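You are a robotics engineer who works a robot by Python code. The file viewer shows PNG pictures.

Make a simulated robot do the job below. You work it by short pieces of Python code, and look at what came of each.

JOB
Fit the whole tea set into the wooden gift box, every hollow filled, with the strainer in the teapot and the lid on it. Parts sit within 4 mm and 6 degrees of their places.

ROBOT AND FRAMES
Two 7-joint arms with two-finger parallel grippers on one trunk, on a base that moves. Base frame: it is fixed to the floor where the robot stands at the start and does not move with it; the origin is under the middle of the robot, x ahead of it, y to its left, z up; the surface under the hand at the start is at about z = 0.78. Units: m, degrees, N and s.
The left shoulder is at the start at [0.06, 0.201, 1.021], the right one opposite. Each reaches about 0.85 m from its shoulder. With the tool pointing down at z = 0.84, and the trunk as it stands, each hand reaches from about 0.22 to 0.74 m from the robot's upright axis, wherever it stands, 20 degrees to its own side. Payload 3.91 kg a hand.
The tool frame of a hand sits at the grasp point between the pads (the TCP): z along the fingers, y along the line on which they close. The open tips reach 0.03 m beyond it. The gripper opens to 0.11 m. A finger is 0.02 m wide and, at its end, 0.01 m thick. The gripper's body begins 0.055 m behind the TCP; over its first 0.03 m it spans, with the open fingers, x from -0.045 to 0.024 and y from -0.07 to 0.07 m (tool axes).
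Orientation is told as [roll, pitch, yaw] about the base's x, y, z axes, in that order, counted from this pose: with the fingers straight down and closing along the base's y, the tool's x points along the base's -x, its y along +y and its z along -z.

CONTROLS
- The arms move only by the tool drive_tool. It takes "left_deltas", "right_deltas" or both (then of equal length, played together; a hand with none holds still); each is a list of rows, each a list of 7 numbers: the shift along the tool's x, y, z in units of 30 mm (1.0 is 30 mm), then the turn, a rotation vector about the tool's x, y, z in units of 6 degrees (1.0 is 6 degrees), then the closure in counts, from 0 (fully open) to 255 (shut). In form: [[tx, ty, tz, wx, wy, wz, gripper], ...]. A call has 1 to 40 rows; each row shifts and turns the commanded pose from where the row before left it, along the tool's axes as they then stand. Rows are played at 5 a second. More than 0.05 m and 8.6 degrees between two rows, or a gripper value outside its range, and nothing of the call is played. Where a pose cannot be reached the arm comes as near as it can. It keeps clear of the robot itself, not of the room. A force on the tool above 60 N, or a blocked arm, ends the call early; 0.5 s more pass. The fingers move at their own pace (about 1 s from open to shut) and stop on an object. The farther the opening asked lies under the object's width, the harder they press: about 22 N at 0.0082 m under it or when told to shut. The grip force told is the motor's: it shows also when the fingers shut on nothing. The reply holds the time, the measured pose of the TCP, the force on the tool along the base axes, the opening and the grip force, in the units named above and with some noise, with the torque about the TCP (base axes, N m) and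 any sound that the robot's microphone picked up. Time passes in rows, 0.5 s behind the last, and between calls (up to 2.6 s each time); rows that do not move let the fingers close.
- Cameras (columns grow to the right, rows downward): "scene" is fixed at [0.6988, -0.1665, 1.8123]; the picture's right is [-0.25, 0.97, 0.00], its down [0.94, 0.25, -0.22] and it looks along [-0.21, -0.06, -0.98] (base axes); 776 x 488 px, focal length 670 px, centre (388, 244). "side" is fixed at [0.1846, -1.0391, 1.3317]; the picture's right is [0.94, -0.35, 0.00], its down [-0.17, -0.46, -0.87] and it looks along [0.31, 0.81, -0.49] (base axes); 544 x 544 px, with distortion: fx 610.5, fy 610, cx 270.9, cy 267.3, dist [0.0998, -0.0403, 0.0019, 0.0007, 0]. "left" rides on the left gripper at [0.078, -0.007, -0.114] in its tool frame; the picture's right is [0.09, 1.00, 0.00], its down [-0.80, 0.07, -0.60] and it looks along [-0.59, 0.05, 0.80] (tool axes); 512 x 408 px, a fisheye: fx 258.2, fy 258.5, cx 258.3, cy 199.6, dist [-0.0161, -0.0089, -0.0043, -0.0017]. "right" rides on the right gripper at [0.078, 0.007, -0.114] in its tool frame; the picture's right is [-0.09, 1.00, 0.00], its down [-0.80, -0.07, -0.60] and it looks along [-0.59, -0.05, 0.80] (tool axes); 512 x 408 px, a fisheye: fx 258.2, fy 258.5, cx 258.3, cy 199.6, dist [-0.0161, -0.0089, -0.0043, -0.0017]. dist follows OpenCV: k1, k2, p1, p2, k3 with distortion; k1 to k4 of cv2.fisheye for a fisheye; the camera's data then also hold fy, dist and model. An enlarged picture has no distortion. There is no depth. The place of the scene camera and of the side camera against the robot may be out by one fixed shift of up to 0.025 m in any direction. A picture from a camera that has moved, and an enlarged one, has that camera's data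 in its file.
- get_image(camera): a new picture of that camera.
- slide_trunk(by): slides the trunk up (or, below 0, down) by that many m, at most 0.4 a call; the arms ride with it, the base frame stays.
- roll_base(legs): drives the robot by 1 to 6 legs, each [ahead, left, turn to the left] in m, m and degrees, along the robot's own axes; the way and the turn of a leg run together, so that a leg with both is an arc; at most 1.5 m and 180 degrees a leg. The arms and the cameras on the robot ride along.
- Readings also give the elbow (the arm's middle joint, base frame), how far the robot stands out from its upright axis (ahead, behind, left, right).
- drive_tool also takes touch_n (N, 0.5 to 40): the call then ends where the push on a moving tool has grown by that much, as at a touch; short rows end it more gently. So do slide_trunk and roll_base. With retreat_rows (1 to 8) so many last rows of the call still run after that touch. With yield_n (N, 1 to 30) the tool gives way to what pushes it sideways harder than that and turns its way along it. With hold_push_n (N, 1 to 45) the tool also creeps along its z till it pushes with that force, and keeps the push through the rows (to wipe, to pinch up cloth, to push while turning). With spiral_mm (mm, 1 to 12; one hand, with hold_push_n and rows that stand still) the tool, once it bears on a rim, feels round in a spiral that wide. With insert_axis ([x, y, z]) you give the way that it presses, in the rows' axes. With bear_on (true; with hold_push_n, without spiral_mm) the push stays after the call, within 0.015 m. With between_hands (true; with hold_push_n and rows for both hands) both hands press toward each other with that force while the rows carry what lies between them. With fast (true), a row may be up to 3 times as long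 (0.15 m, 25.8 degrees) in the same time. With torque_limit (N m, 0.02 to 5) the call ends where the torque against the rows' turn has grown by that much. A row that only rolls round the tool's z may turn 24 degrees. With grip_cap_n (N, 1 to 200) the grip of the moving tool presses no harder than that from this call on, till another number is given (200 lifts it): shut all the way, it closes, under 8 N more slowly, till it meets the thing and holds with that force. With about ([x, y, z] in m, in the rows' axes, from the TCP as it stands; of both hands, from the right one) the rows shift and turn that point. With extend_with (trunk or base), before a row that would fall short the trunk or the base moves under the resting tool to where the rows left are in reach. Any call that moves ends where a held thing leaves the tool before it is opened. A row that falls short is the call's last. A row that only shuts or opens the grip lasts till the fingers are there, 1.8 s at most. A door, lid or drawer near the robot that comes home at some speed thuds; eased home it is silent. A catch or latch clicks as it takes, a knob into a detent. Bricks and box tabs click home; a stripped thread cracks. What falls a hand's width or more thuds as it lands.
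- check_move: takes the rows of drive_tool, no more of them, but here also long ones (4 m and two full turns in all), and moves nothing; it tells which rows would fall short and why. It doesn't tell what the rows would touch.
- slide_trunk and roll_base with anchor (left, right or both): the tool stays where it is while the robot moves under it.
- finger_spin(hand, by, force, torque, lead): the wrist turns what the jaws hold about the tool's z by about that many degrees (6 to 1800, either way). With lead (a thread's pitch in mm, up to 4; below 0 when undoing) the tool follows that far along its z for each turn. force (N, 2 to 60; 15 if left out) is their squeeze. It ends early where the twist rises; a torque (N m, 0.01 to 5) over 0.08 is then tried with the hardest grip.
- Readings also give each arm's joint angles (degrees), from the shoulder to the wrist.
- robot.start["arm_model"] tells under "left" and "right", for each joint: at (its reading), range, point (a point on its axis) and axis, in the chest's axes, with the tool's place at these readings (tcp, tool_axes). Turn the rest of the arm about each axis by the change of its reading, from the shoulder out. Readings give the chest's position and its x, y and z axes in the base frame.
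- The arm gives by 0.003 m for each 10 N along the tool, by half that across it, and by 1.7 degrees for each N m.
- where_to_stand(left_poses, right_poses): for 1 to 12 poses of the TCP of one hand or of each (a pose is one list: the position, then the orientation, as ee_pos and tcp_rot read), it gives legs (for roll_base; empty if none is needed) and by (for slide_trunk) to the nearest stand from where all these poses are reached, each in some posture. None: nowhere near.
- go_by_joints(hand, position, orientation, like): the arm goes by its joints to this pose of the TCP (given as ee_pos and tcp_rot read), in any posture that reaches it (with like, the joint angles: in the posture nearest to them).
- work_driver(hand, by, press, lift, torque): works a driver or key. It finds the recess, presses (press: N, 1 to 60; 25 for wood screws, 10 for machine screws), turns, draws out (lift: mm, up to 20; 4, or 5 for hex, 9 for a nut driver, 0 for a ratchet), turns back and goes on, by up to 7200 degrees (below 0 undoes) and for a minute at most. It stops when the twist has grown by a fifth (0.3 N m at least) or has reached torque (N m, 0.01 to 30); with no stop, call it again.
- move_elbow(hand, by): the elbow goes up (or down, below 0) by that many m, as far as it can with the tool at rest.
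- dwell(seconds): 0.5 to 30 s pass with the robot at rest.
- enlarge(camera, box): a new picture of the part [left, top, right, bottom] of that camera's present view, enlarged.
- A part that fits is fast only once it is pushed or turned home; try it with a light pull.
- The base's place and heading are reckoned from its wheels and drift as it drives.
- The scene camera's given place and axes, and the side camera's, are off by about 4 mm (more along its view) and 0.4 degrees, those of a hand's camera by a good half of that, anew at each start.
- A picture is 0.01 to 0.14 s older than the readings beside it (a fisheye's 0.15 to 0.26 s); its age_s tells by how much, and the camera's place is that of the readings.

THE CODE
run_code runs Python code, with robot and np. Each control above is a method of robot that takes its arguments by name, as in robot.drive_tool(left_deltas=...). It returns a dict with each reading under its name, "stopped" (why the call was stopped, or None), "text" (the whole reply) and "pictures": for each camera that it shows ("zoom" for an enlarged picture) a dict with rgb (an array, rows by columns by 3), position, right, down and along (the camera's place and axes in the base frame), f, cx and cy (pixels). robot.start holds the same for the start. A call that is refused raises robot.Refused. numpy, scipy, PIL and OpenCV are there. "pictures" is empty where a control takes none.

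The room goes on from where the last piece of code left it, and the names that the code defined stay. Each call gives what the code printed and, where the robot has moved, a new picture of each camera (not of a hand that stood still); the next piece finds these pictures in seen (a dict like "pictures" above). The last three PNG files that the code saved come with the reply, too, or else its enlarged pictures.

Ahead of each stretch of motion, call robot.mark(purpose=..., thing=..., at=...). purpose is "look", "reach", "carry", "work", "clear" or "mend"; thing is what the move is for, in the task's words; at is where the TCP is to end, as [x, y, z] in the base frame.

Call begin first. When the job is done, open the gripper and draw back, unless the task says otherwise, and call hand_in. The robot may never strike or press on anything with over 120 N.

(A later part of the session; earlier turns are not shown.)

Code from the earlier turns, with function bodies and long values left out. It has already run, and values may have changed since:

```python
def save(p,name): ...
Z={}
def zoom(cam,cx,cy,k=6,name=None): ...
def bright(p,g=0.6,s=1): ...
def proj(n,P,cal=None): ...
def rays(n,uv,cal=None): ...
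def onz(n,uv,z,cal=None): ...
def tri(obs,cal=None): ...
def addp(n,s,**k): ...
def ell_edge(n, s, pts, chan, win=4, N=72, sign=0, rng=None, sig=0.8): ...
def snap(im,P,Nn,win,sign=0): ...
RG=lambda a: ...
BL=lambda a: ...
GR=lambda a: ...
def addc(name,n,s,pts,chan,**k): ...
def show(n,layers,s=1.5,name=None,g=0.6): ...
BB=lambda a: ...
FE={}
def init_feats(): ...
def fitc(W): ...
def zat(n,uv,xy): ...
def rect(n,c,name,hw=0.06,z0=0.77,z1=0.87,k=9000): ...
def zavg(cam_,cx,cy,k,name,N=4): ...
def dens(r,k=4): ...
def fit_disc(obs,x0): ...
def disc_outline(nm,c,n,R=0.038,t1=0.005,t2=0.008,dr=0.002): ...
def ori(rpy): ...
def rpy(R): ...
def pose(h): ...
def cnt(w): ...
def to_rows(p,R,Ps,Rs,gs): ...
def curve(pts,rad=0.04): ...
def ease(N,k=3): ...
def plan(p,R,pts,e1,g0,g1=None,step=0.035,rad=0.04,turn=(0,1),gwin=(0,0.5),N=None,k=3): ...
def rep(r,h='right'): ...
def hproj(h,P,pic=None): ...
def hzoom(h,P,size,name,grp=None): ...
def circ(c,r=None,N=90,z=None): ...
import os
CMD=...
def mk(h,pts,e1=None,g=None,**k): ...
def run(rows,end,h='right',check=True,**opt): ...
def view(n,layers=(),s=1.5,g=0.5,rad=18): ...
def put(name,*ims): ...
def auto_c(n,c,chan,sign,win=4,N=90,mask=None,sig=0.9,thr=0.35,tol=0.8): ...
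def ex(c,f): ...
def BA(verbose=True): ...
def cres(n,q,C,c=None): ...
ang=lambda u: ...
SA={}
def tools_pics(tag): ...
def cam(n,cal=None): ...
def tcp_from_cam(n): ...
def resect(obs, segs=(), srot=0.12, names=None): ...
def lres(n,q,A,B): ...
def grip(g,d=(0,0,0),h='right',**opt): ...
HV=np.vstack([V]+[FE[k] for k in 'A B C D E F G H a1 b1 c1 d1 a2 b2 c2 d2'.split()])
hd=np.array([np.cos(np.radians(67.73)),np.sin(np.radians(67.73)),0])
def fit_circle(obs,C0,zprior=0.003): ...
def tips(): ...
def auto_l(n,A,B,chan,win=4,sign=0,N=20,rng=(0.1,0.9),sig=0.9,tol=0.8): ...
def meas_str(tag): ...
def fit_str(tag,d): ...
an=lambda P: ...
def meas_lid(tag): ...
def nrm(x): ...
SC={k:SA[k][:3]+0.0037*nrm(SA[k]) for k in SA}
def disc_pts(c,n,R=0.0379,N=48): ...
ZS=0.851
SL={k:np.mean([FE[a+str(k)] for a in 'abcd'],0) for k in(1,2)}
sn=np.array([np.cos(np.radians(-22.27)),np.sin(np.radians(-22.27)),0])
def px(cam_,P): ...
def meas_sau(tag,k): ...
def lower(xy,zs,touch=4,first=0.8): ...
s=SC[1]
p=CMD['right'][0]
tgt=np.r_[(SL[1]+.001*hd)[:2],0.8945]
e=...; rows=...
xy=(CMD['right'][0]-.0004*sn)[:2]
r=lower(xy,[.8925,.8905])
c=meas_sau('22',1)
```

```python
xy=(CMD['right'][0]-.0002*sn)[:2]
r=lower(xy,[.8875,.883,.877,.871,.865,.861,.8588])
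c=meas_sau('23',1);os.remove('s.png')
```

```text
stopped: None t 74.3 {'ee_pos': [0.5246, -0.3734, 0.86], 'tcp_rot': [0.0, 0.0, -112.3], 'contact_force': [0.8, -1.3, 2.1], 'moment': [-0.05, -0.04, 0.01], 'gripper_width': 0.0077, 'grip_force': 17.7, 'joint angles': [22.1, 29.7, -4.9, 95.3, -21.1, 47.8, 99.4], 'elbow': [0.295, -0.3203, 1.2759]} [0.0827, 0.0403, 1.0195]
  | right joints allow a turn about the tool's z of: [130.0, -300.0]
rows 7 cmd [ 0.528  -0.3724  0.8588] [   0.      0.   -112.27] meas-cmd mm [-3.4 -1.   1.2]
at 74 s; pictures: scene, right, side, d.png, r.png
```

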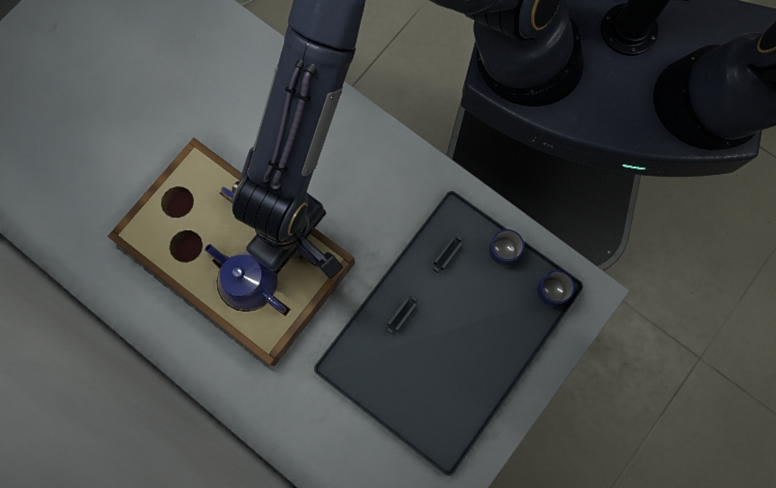

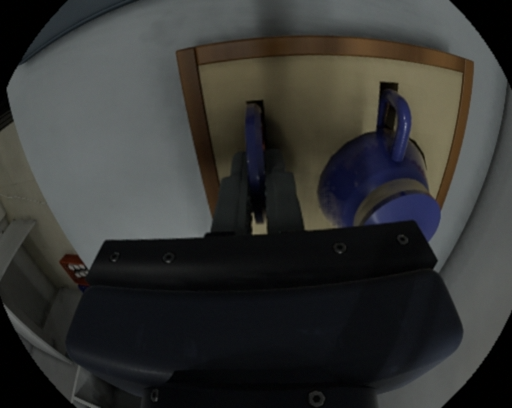

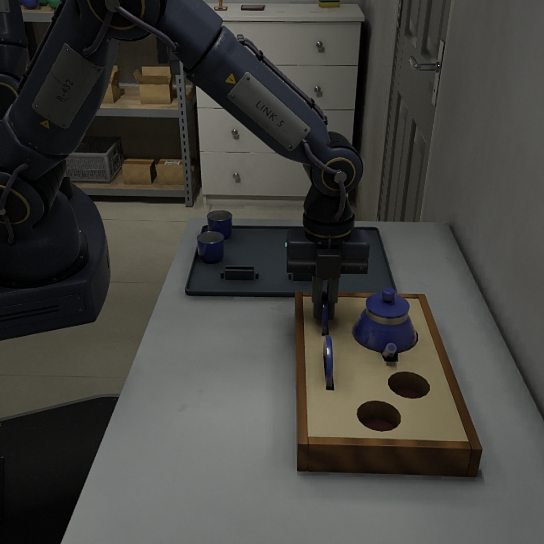

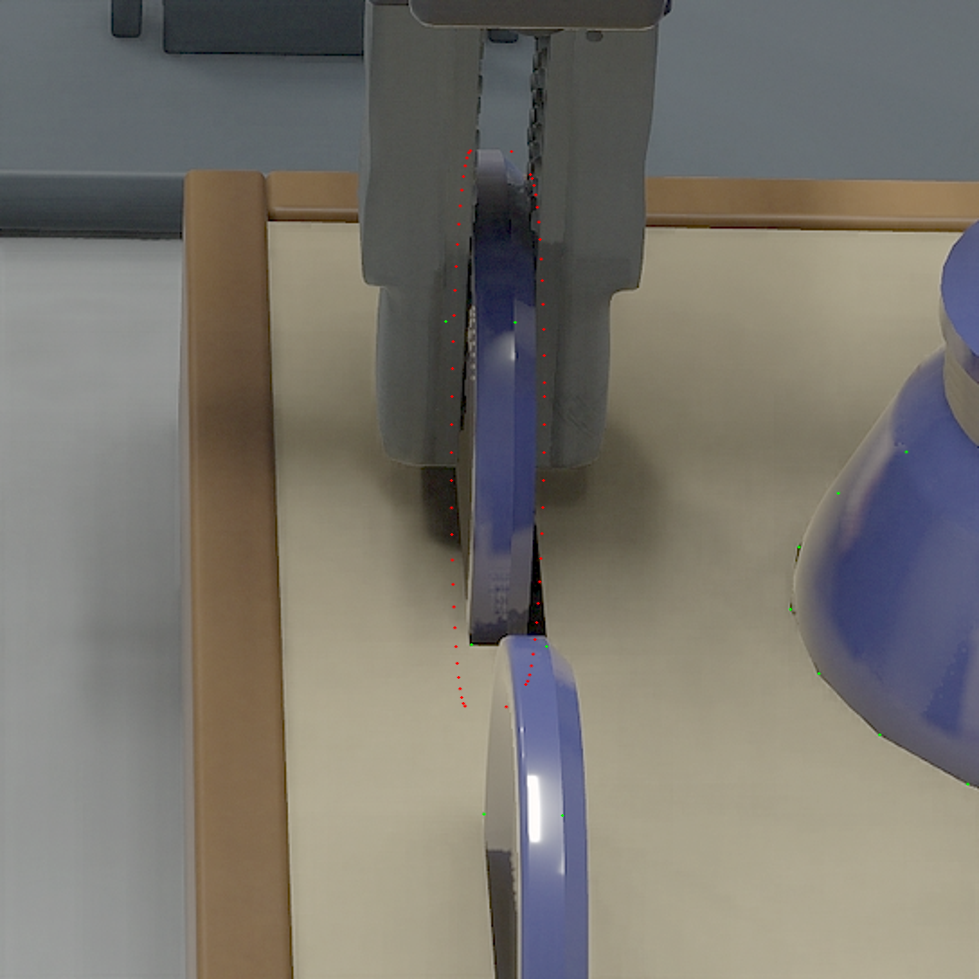

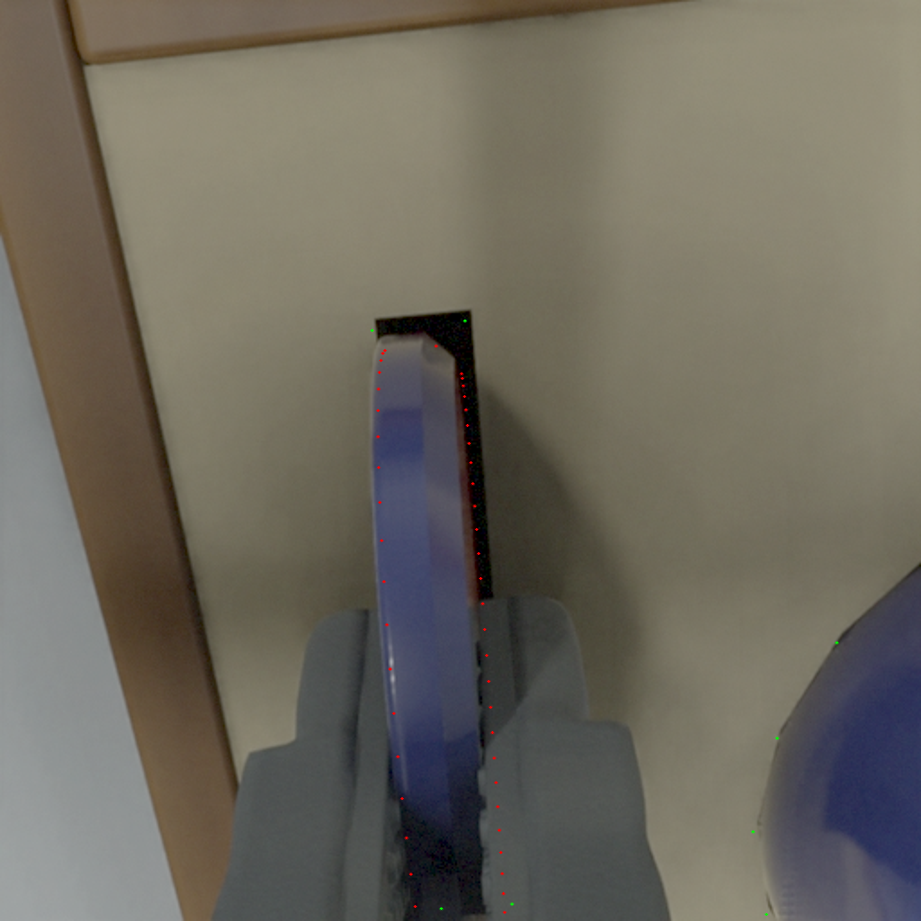

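```python
p=CMD['right'][0]
robot.mark(purpose='clear',thing='saucer',at=[float(v) for v in p])
r=grip(cnt(0.030));assert r['right_gripper_width']>0.025
s=FE['cupA'];tgt=[s[0],s[1],0.877]
robot.mark(purpose='reach',thing='cup',at=[float(v) for v in tgt])
rows,e=mk('right',[[p[0],p[1],0.935],[s[0],s[1],0.925],tgt],[0,0,-70],g=cnt(0.072),rad=[(0.045,0.06),(0.09,0.04)],turn=(0.13,0.92),gwin=(0.25,1),step=0.038,k=3.5)
r=run(rows,e)
c=np.r_[SL[1][:2],0.7915+.0379]
zoom('side',*px('side',c),6,'d24');zoom('scene',*px('scene',c),6,'s24');tools_pics('24');zoom('side',212,230,6,'d24l');Z['r24']['T']=tuple(CMD['right'][:2])
put('a',*[view(n,[(disc_outline(n,c-.004*sn,sn,.0379,.0055,.008,.003)[::2,0],(255,0,0)),(proj(n,HV),(0,255,0))],1.4,0.5,14) for n in('d24','s24')])
put('b',*[view(n,[(proj(n,circ(s,N=36)),(255,0,0)),(proj(n,tips()),(0,255,0))],1.6,0.5) for n in('r24','d24l')])
q=auto_c('r24',s,BL,1,6,tol=1.2);T=resect([('r24',q,s)],srot=0.05)
```

```text
stopped: None t 75.3 {'ee_pos': [0.5232, -0.3719, 0.8592], 'tcp_rot': [-0.1, 0.0, -112.3], 'contact_force': [-0.4, 0.1, 0.6], 'mean force': [0.52, -0.57, 1.11], 'moment': [-0.01, 0.0, -0.02], 'gripper_width': 0.0295, 'grip_force': 0.1, 'joint angles': [22.0, 29.8, -5.0, 95.5, -21.1, 47.7, 99.6], 'elbow': [0.2959, -0.3184, 1.2761]} [0.0827, 0.0403, 1.0194]
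  | right joints allow a turn about the tool's z of: [130.0, -300.0]
rows 1 cmd [ 0.528  -0.3724  0.8588] [   0.      0.   -112.27] meas-cmd mm [-4.8  0.5  0.4]
stopped: None t 79.3 {'ee_pos': [0.4377, -0.0649, 0.8784], 'tcp_rot': [0.2, 0.3, -70.0], 'contact_force': [-0.1, -0.3, -0.3], 'moment': [0.0, 0.01, 0.01], 'gripper_width': 0.0722, 'grip_force': 0.0, 'joint angles': [-12.2, 28.7, 9.6, 121.9, -35.1, 42.8, 119.8], 'elbow': [0.3017, -0.2314, 1.3102]} [0.0826, 0.0409, 1.0195]
  | right joints allow a turn about the tool's z of: [140.0, -320.0]
rows 14 cmd [ 0.4416 -0.0655  0.877 ] [  0.   0. -70.] meas-cmd mm [-3.9  0.6  1.4]
tcp-cmd mm [0.37 1.25 1.14] deg [0. 0. 0.] rms 0.08
at 79 s; pictures: scene, right, side, a.png, b.png
```

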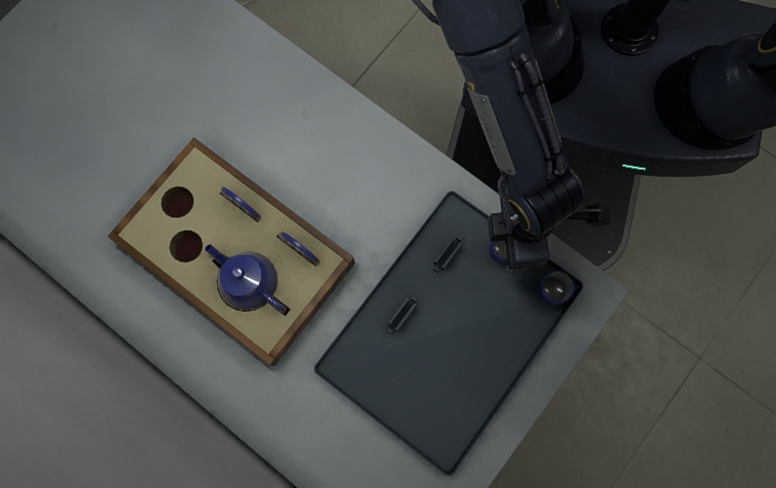

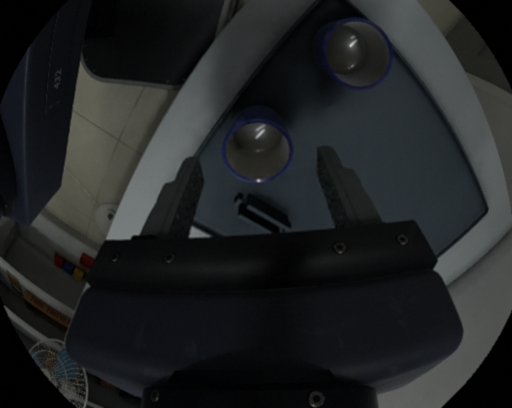

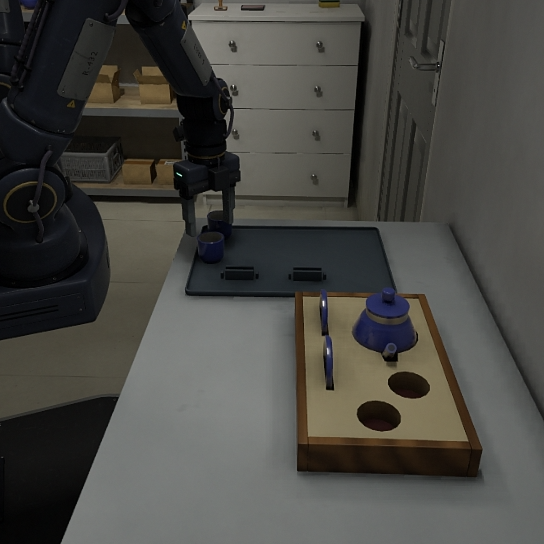

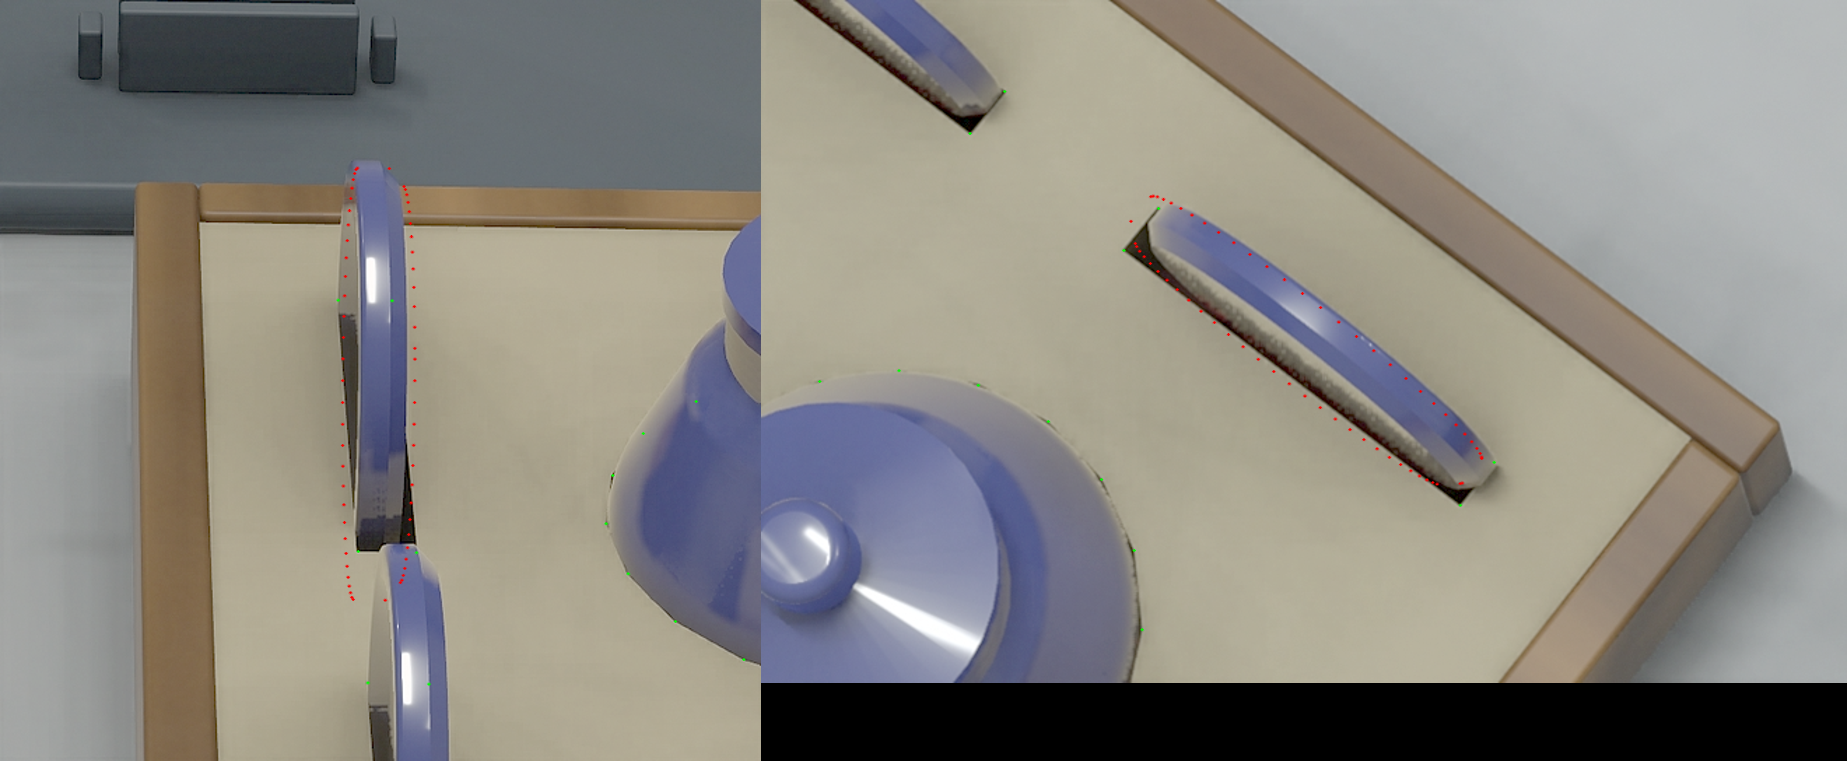

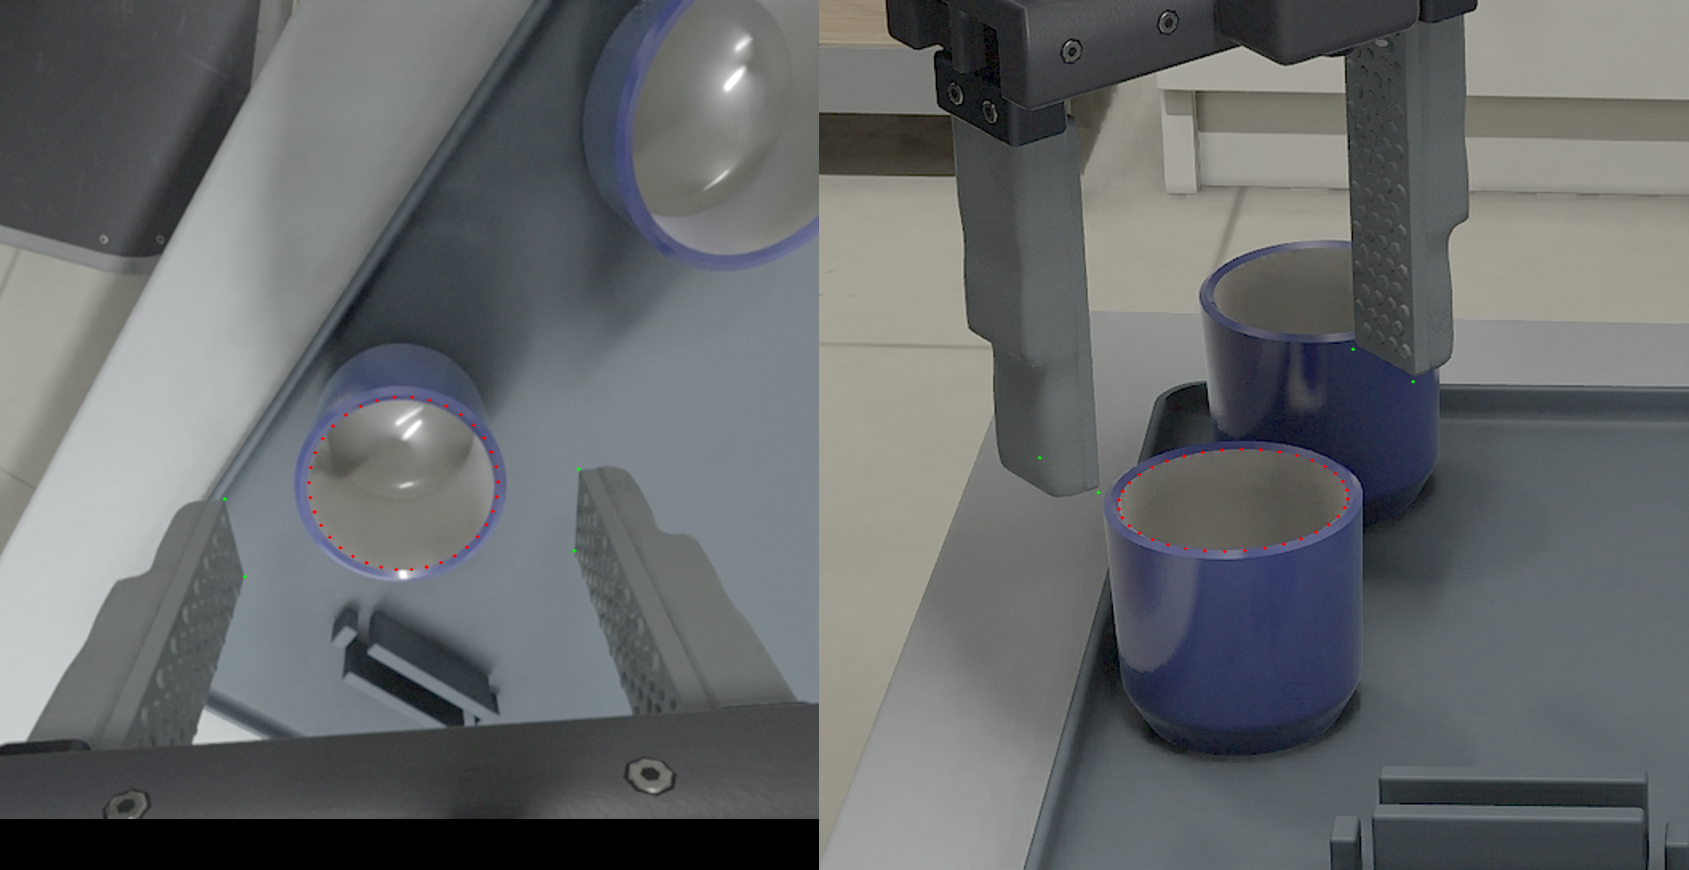

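```python
ZC=0.847
def take_cup(s,h,yaw,zc,corr):
    tgt=np.r_[s[:2]+corr,ZC]
    robot.mark(purpose='reach',thing='cup',at=[float(v) for v in tgt])
    rows,e=mk('right',[tgt],N=5,k=2.5);rows+=[[0,0,0,0,0,0,255]];e[2]=255.
    r=run(rows,e,grip_cap_n=14)
    assert 0.046<r['right_gripper_width']<0.052
    p=CMD['right'][0];tgt=np.r_[h[:2],0.889]
    robot.mark(purpose='carry',thing='cup',at=[float(v) for v in tgt])
    rows,e=mk('right',[[p[0],p[1],zc],[tgt[0],tgt[1],zc],tgt],[0,0,yaw],rad=[(0.11,0.16),(0.07,0.045)],turn=(0.08,0.88),step=0.04,k=6)
    return run(rows+[[0,0,0,0,0,0,255]],e)
def meas_cup(tag,h):
    dz=CMD['right'][0][2]-ZC;c=np.r_[h[:2],0.8299+dz,.022]
    zoom('side',*px('side',c[:3]-[0,0,.025]),6,'d'+tag);zoom('scene',*px('scene',c[:3]-[0,0,.025]),6,'s'+tag)
    p,R=CMD['right'][:2];hzoom('right',p+R.apply([0.012,0,.035]),150,'r'+tag);Z['r'+tag]['T']=(p,R)
    for n,s_ in(('d'+tag,1.8),('s'+tag,1.5),('r'+tag,1.8)):
        put(n[0],view(n,[(proj(n,circ(c,N=48)),(255,0,0)),(proj(n,circ(c,.025,48,.7915+dz)),(255,255,0)),(proj(n,circ(h,N=48)),(0,255,0))],s_,0.5,14))
    return c
r=take_cup(FE['cupA'],FE['h2'],-125,0.98,np.array([0,-.0006]))
c=meas_cup('25',FE['h2'])
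```

```text
stopped: None t 82.4 {'ee_pos': [0.4391, -0.0666, 0.8476], 'tcp_rot': [0.3, 0.2, -70.0], 'contact_force': [-0.1, 0.3, 0.3], 'moment': [0.05, 0.0, -0.02], 'gripper_width': 0.0489, 'grip_force': 13.2, 'joint angles': [-11.7, 33.5, 7.9, 122.9, -40.2, 37.4, 123.8], 'elbow': [0.323, -0.2233, 1.2991]} [0.0827, 0.041, 1.0197]
  | right joints allow a turn about the tool's z of: [140.0, -320.0]
rows 6 cmd [ 0.4416 -0.0661  0.847 ] [  0.   0. -70.] meas-cmd mm [-2.5 -0.5  0.6]
stopped: None t 87.8 {'ee_pos': [0.5642, -0.5411, 0.8876], 'tcp_rot': [-0.2, 0.1, -124.9], 'contact_force': [0.2, 0.1, 0.1], 'moment': [0.01, -0.04, -0.01], 'gripper_width': 0.0489, 'grip_force': 12.8, 'joint angles': [34.2, 42.6, -8.4, 56.9, -10.2, 68.2, 87.9], 'elbow': [0.3301, -0.3688, 1.2092]} [0.0837, 0.0393, 1.0213]
  | right joints allow a turn about the tool's z of: [100.0, -280.0]
rows 23 cmd [ 0.5678 -0.5411  0.889 ] [   0.    0. -125.] meas-cmd mm [-3.6  0.  -1.4]
at 88 s; pictures: scene, right, side, d.png, s.png, r.png
```

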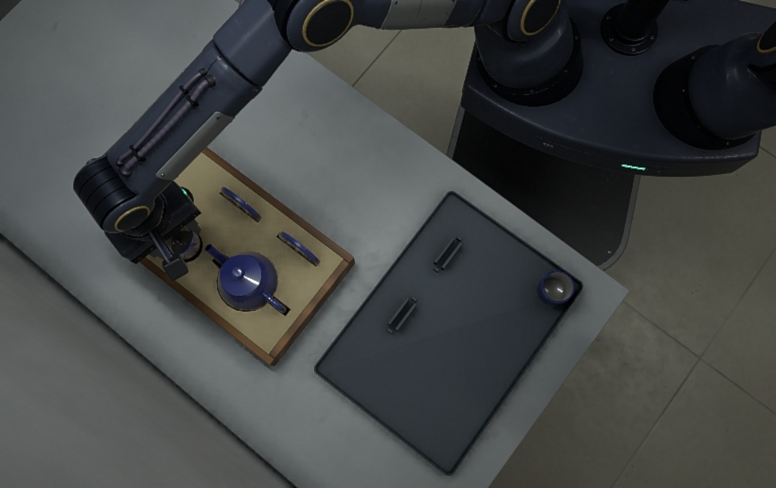

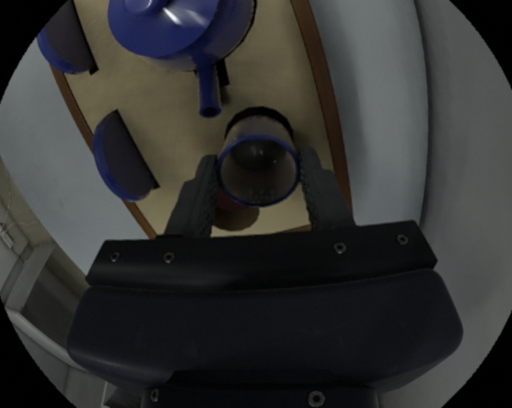

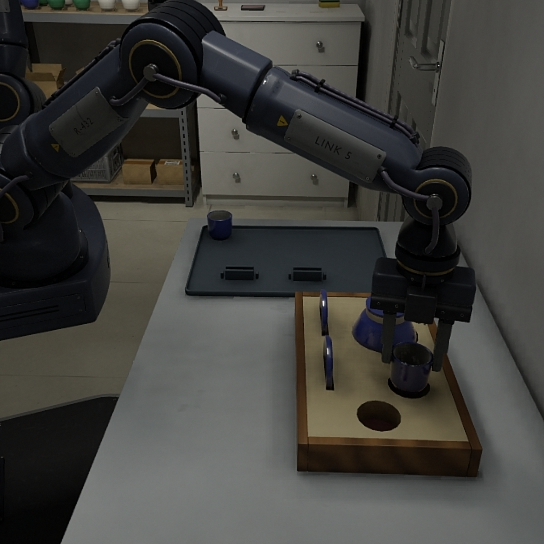

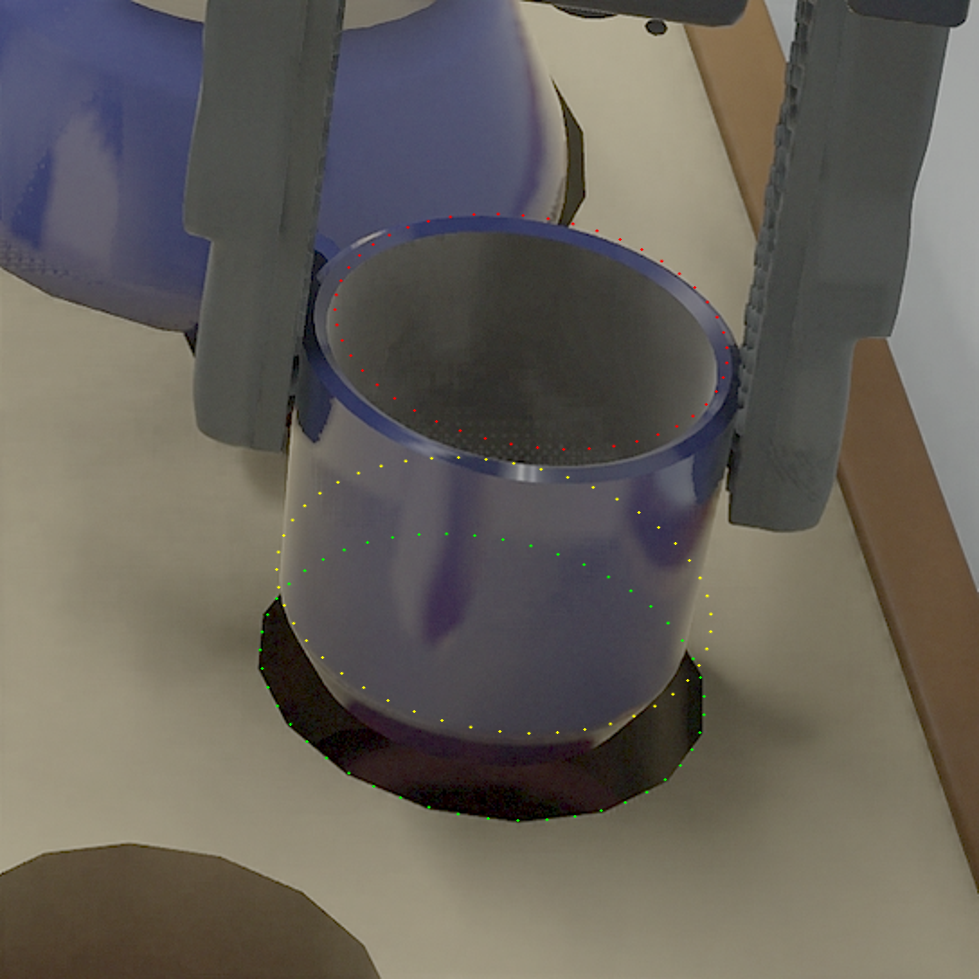

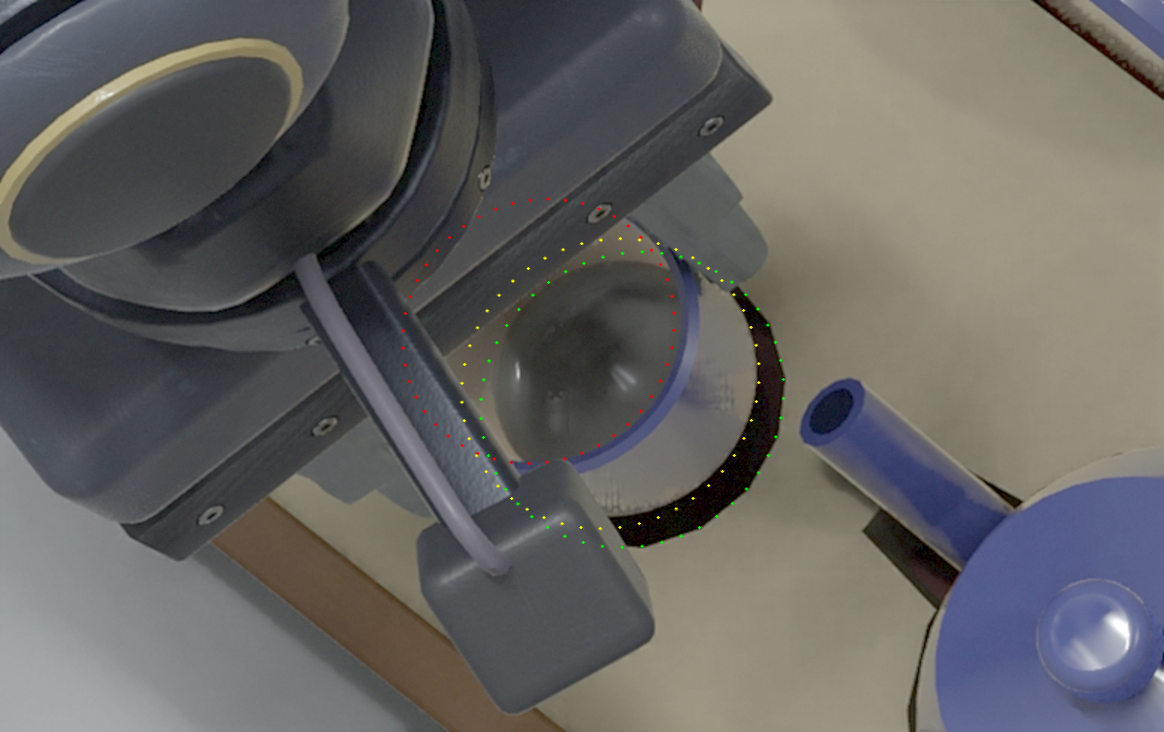

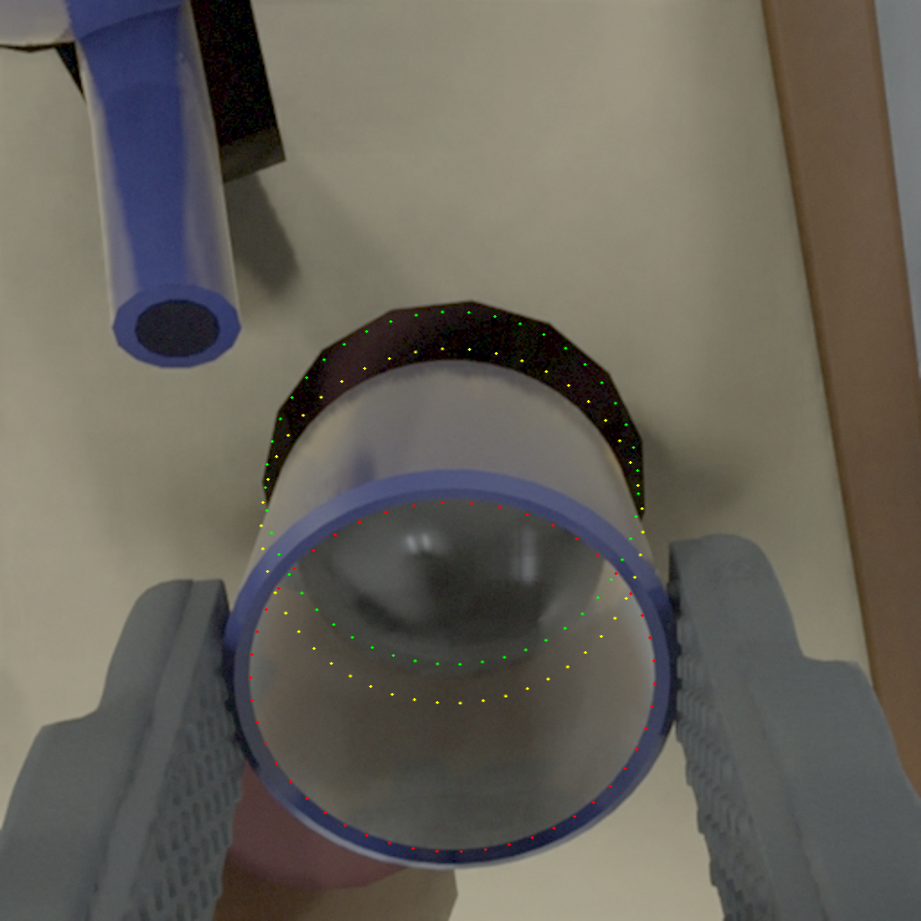

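```python
def fit_cup(tag,c,d=(0,0,-.001)):
    d=np.array(d,float)
    for it in range(3):
        D4=np.r_[d,0];cc=proj('s'+tag,c[:3]+d)[0];an=lambda P:np.degrees(np.arctan2(*(P-cc).T[::-1]))
        obs=[('d'+tag,auto_c('d'+tag,c+D4,BL,1,[9,4,3][it],tol=1.2),c),('s'+tag,auto_c('s'+tag,c+D4,BL,1,[7,4,3][it],mask=lambda P:abs(an(P)-22)<48),c)]
        d=fit_circle(obs,c)
    return d
d=fit_cup('25',c,(-.0008,.0005,-.002));assert np.linalg.norm(d[:2])<0.002
xy=CMD['right'][0][:2]-d[:2]+.0002*sn[:2];zb=0.8547-d[2]-0.0008
robot.mark(purpose='carry',thing='cup',at=[float(xy[0]),float(xy[1]),float(zb)])
r=lower(xy,[.886,.881,.875,.869,.864,.860,zb+.0018,zb],touch=5)
c=meas_cup('26',FE['h2']);d=fit_cup('26',c,(0,0,-.001));print(c[2]+d[2]);os.remove('r.png')
```

```text
n [83, 24] offset mm [-0.84  0.14 -2.48] rms 0.17
n [82, 24] offset mm [-0.84  0.14 -2.47] rms 0.16
n [81, 24] offset mm [-0.84  0.14 -2.46] rms 0.16
stopped: None t 89.9 {'ee_pos': [0.5654, -0.5427, 0.8553], 'tcp_rot': [-0.2, 0.1, -124.9], 'contact_force': [-0.7, 0.0, -0.8], 'moment': [-0.02, -0.01, -0.02], 'gripper_width': 0.0489, 'grip_force': 12.4, 'joint angles': [35.1, 45.6, -8.6, 57.2, -9.9, 64.7, 87.8], 'elbow': [0.3383, -0.3693, 1.1993]} [0.0837, 0.0392, 1.0213]
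  | right joints allow a turn about the tool's z of: [100.0, -280.0]
rows 8 cmd [ 0.5688 -0.5414  0.8564] [   0.    0. -125.] meas-cmd mm [-3.4 -1.3 -1.1]
n [74, 24] offset mm [ 1.02 -0.9  -1.28] rms 0.24
n [76, 24] offset mm [ 1.03 -0.89 -1.29] rms 0.22
n [76, 24] offset mm [ 1.03 -0.89 -1.29] rms 0.23
0.8379727571318883
at 90 s; pictures: scene, right, side, d.png, s.png
```

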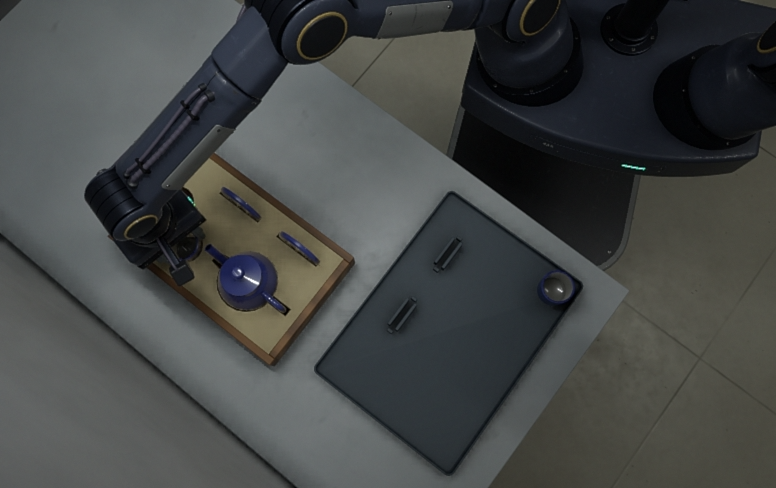

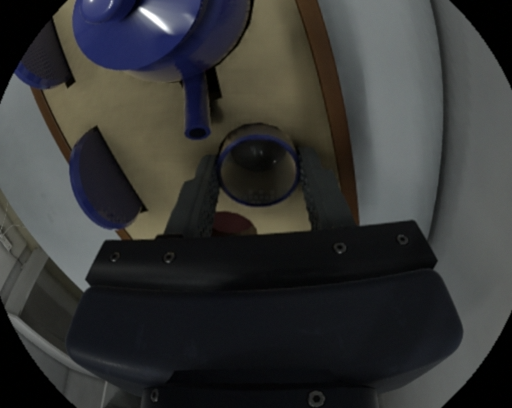

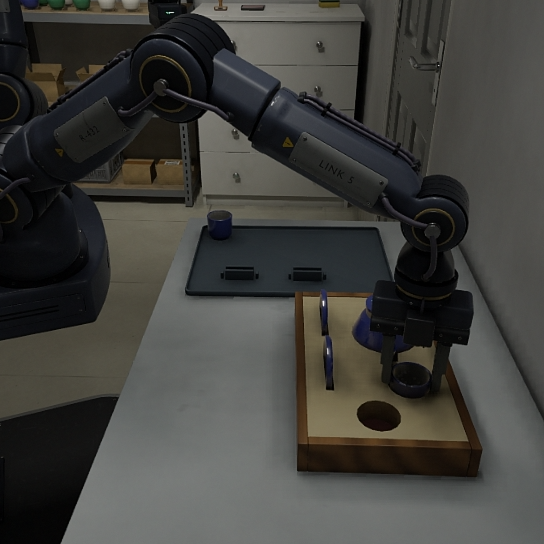

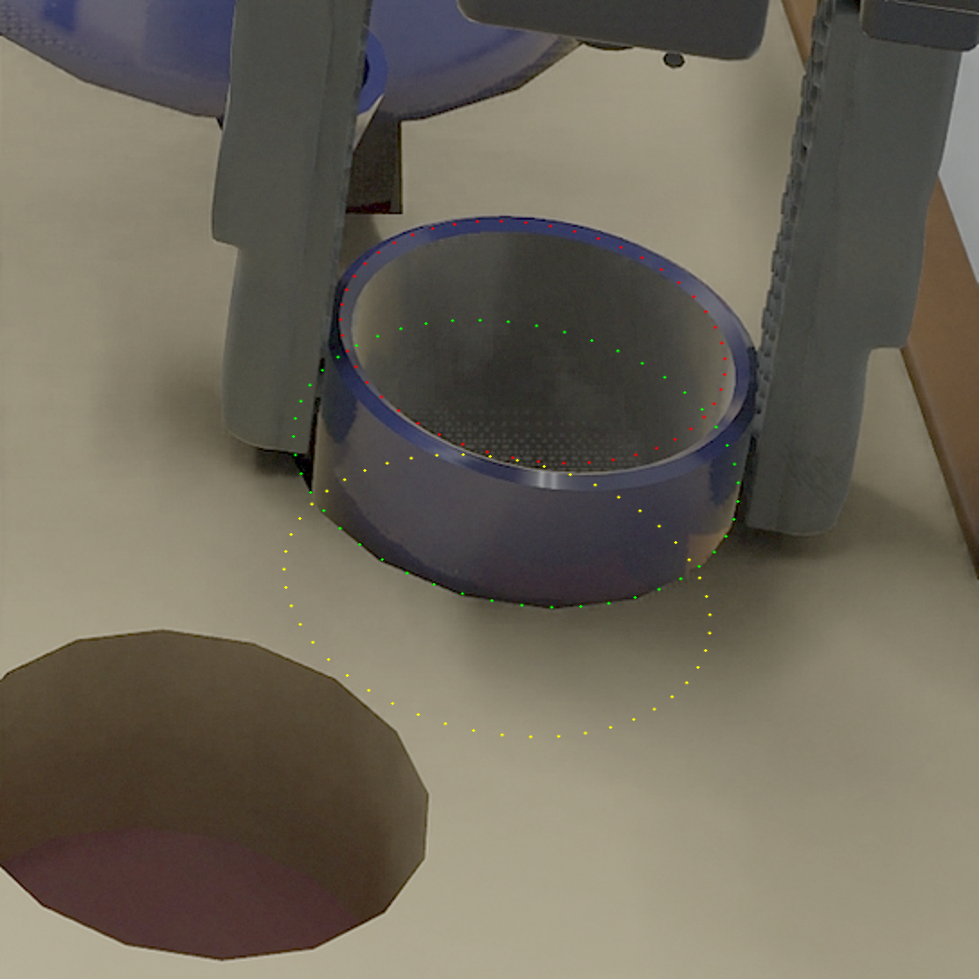

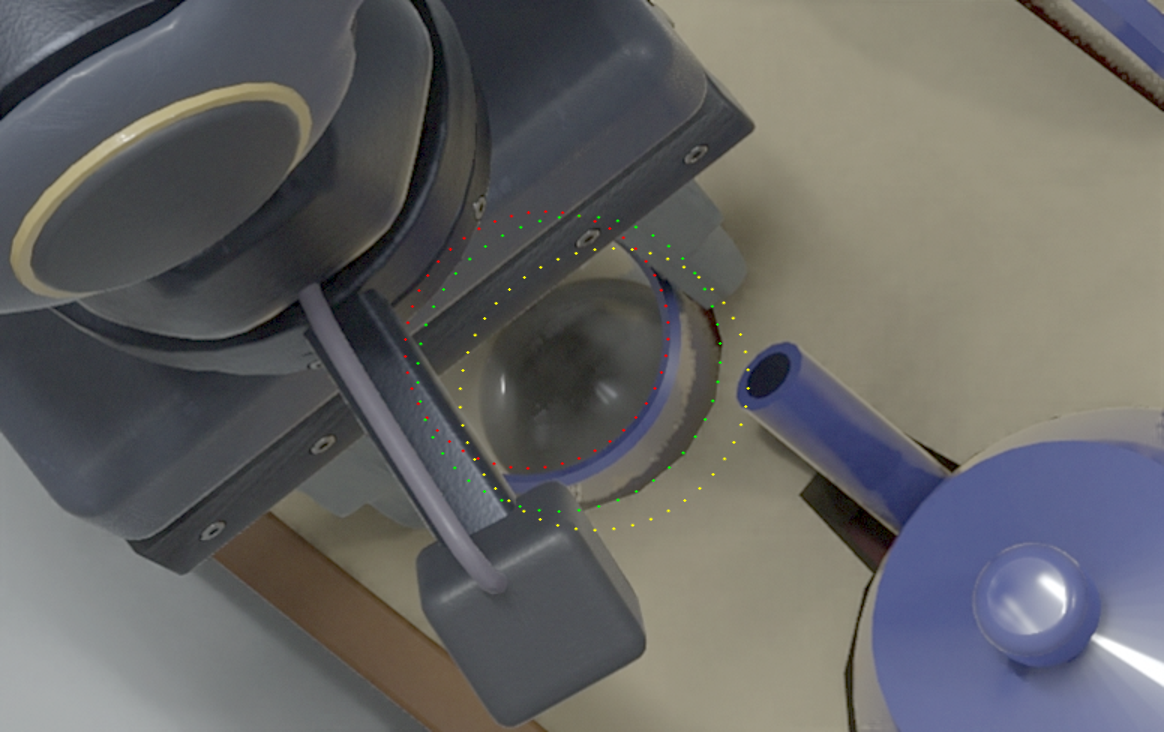

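```python
def release_cup(dd):
    p,R,g=CMD['right'];p1=p+dd;go=cnt(0.068)
    robot.mark(purpose='clear',thing='cup',at=[float(v) for v in p1])
    r=run(to_rows(p,R,[p1,p1],[R,R],[255,go]),[p1,R,go],check=False);assert r['right_gripper_width']>0.063
    return p1
p=release_cup(np.array([-.0004,.0003,-.0005]))
s=FE['cupB'];tgt=[s[0],s[1],0.877]
robot.mark(purpose='reach',thing='cup',at=[float(v) for v in tgt])
rows,e=mk('right',[[p[0],p[1],0.968],[s[0],s[1],0.935],tgt],[0,0,-70],rad=[(0.07,0.06),(0.13,0.05)],turn=(0.14,0.93),step=0.045,k=4)
r=run(rows,e)
c=np.r_[FE['h2'][:2],0.8376,.022]
zoom('side',*px('side',c[:3]),5,'d27');zoom('scene',*px('scene',c[:3]),5,'s27');tools_pics('27');zoom('side',220,215,6,'d27l');Z['r27']['T']=tuple(CMD['right'][:2])
fit_cup('27',c,(0,0,0))
put('a',*[view(n,[(proj(n,circ(c,N=36)),(255,0,0)),(proj(n,HV),(0,255,0)),(proj(n,circ(FE['h1'],N=36)),(0,255,0))],1.4,0.5,14) for n in('d27','s27')])
put('b',*[view(n,[(proj(n,circ(s,N=36)),(255,0,0)),(proj(n,tips()),(0,255,0))],1.6,0.5) for n in('r27','d27l')])
q=auto_c('r27',s,BL,1,7,tol=1.2);T=resect([('r27',q,s)],srot=0.05)
```

```text
stopped: None t 91.1 {'ee_pos': [0.5655, -0.541, 0.8546], 'tcp_rot': [-0.3, 0.1, -124.9], 'contact_force': [0.2, 0.2, 0.4], 'moment': [-0.01, -0.01, 0.04], 'gripper_width': 0.0679, 'grip_force': 0.0, 'joint angles': [35.8, 45.5, -7.0, 57.5, -11.3, 64.7, 88.5], 'elbow': [0.3345, -0.3738, 1.1926]} [0.0837, 0.0393, 1.0212]
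  | right joints allow a turn about the tool's z of: [100.0, -280.0]
rows 2 cmd [ 0.5684 -0.5411  0.8559] [   0.    0. -125.] meas-cmd mm [-2.9  0.1 -1.3]
stopped: None t 96.0 {'ee_pos': [0.4822, 0.0192, 0.8782], 'tcp_rot': [0.0, 0.2, -70.2], 'contact_force': [0.4, 0.2, 0.0], 'moment': [0.03, 0.01, -0.02], 'gripper_width': 0.0679, 'grip_force': 0.1, 'joint angles': [-22.1, 40.5, 9.4, 106.6, -31.8, 48.4, 124.6], 'elbow': [0.3457, -0.1695, 1.2901]} [0.0837, 0.041, 1.0213]
  | right joints allow a turn about the tool's z of: [120.0, -320.0]
rows 20 cmd [0.4847 0.021  0.877 ] [  0.   0. -70.] meas-cmd mm [-2.5 -1.8  1.2]
n [90, 24] offset mm [ 0.07 -0.16 -0.54] rms 0.1
n [90, 24] offset mm [ 0.07 -0.16 -0.54] rms 0.1
n [90, 24] offset mm [ 0.07 -0.16 -0.54] rms 0.1
tcp-cmd mm [0.24 1.07 1.16] deg [0. 0. 0.] rms 0.11
at 96 s; pictures: scene, right, side, a.png, b.png
```

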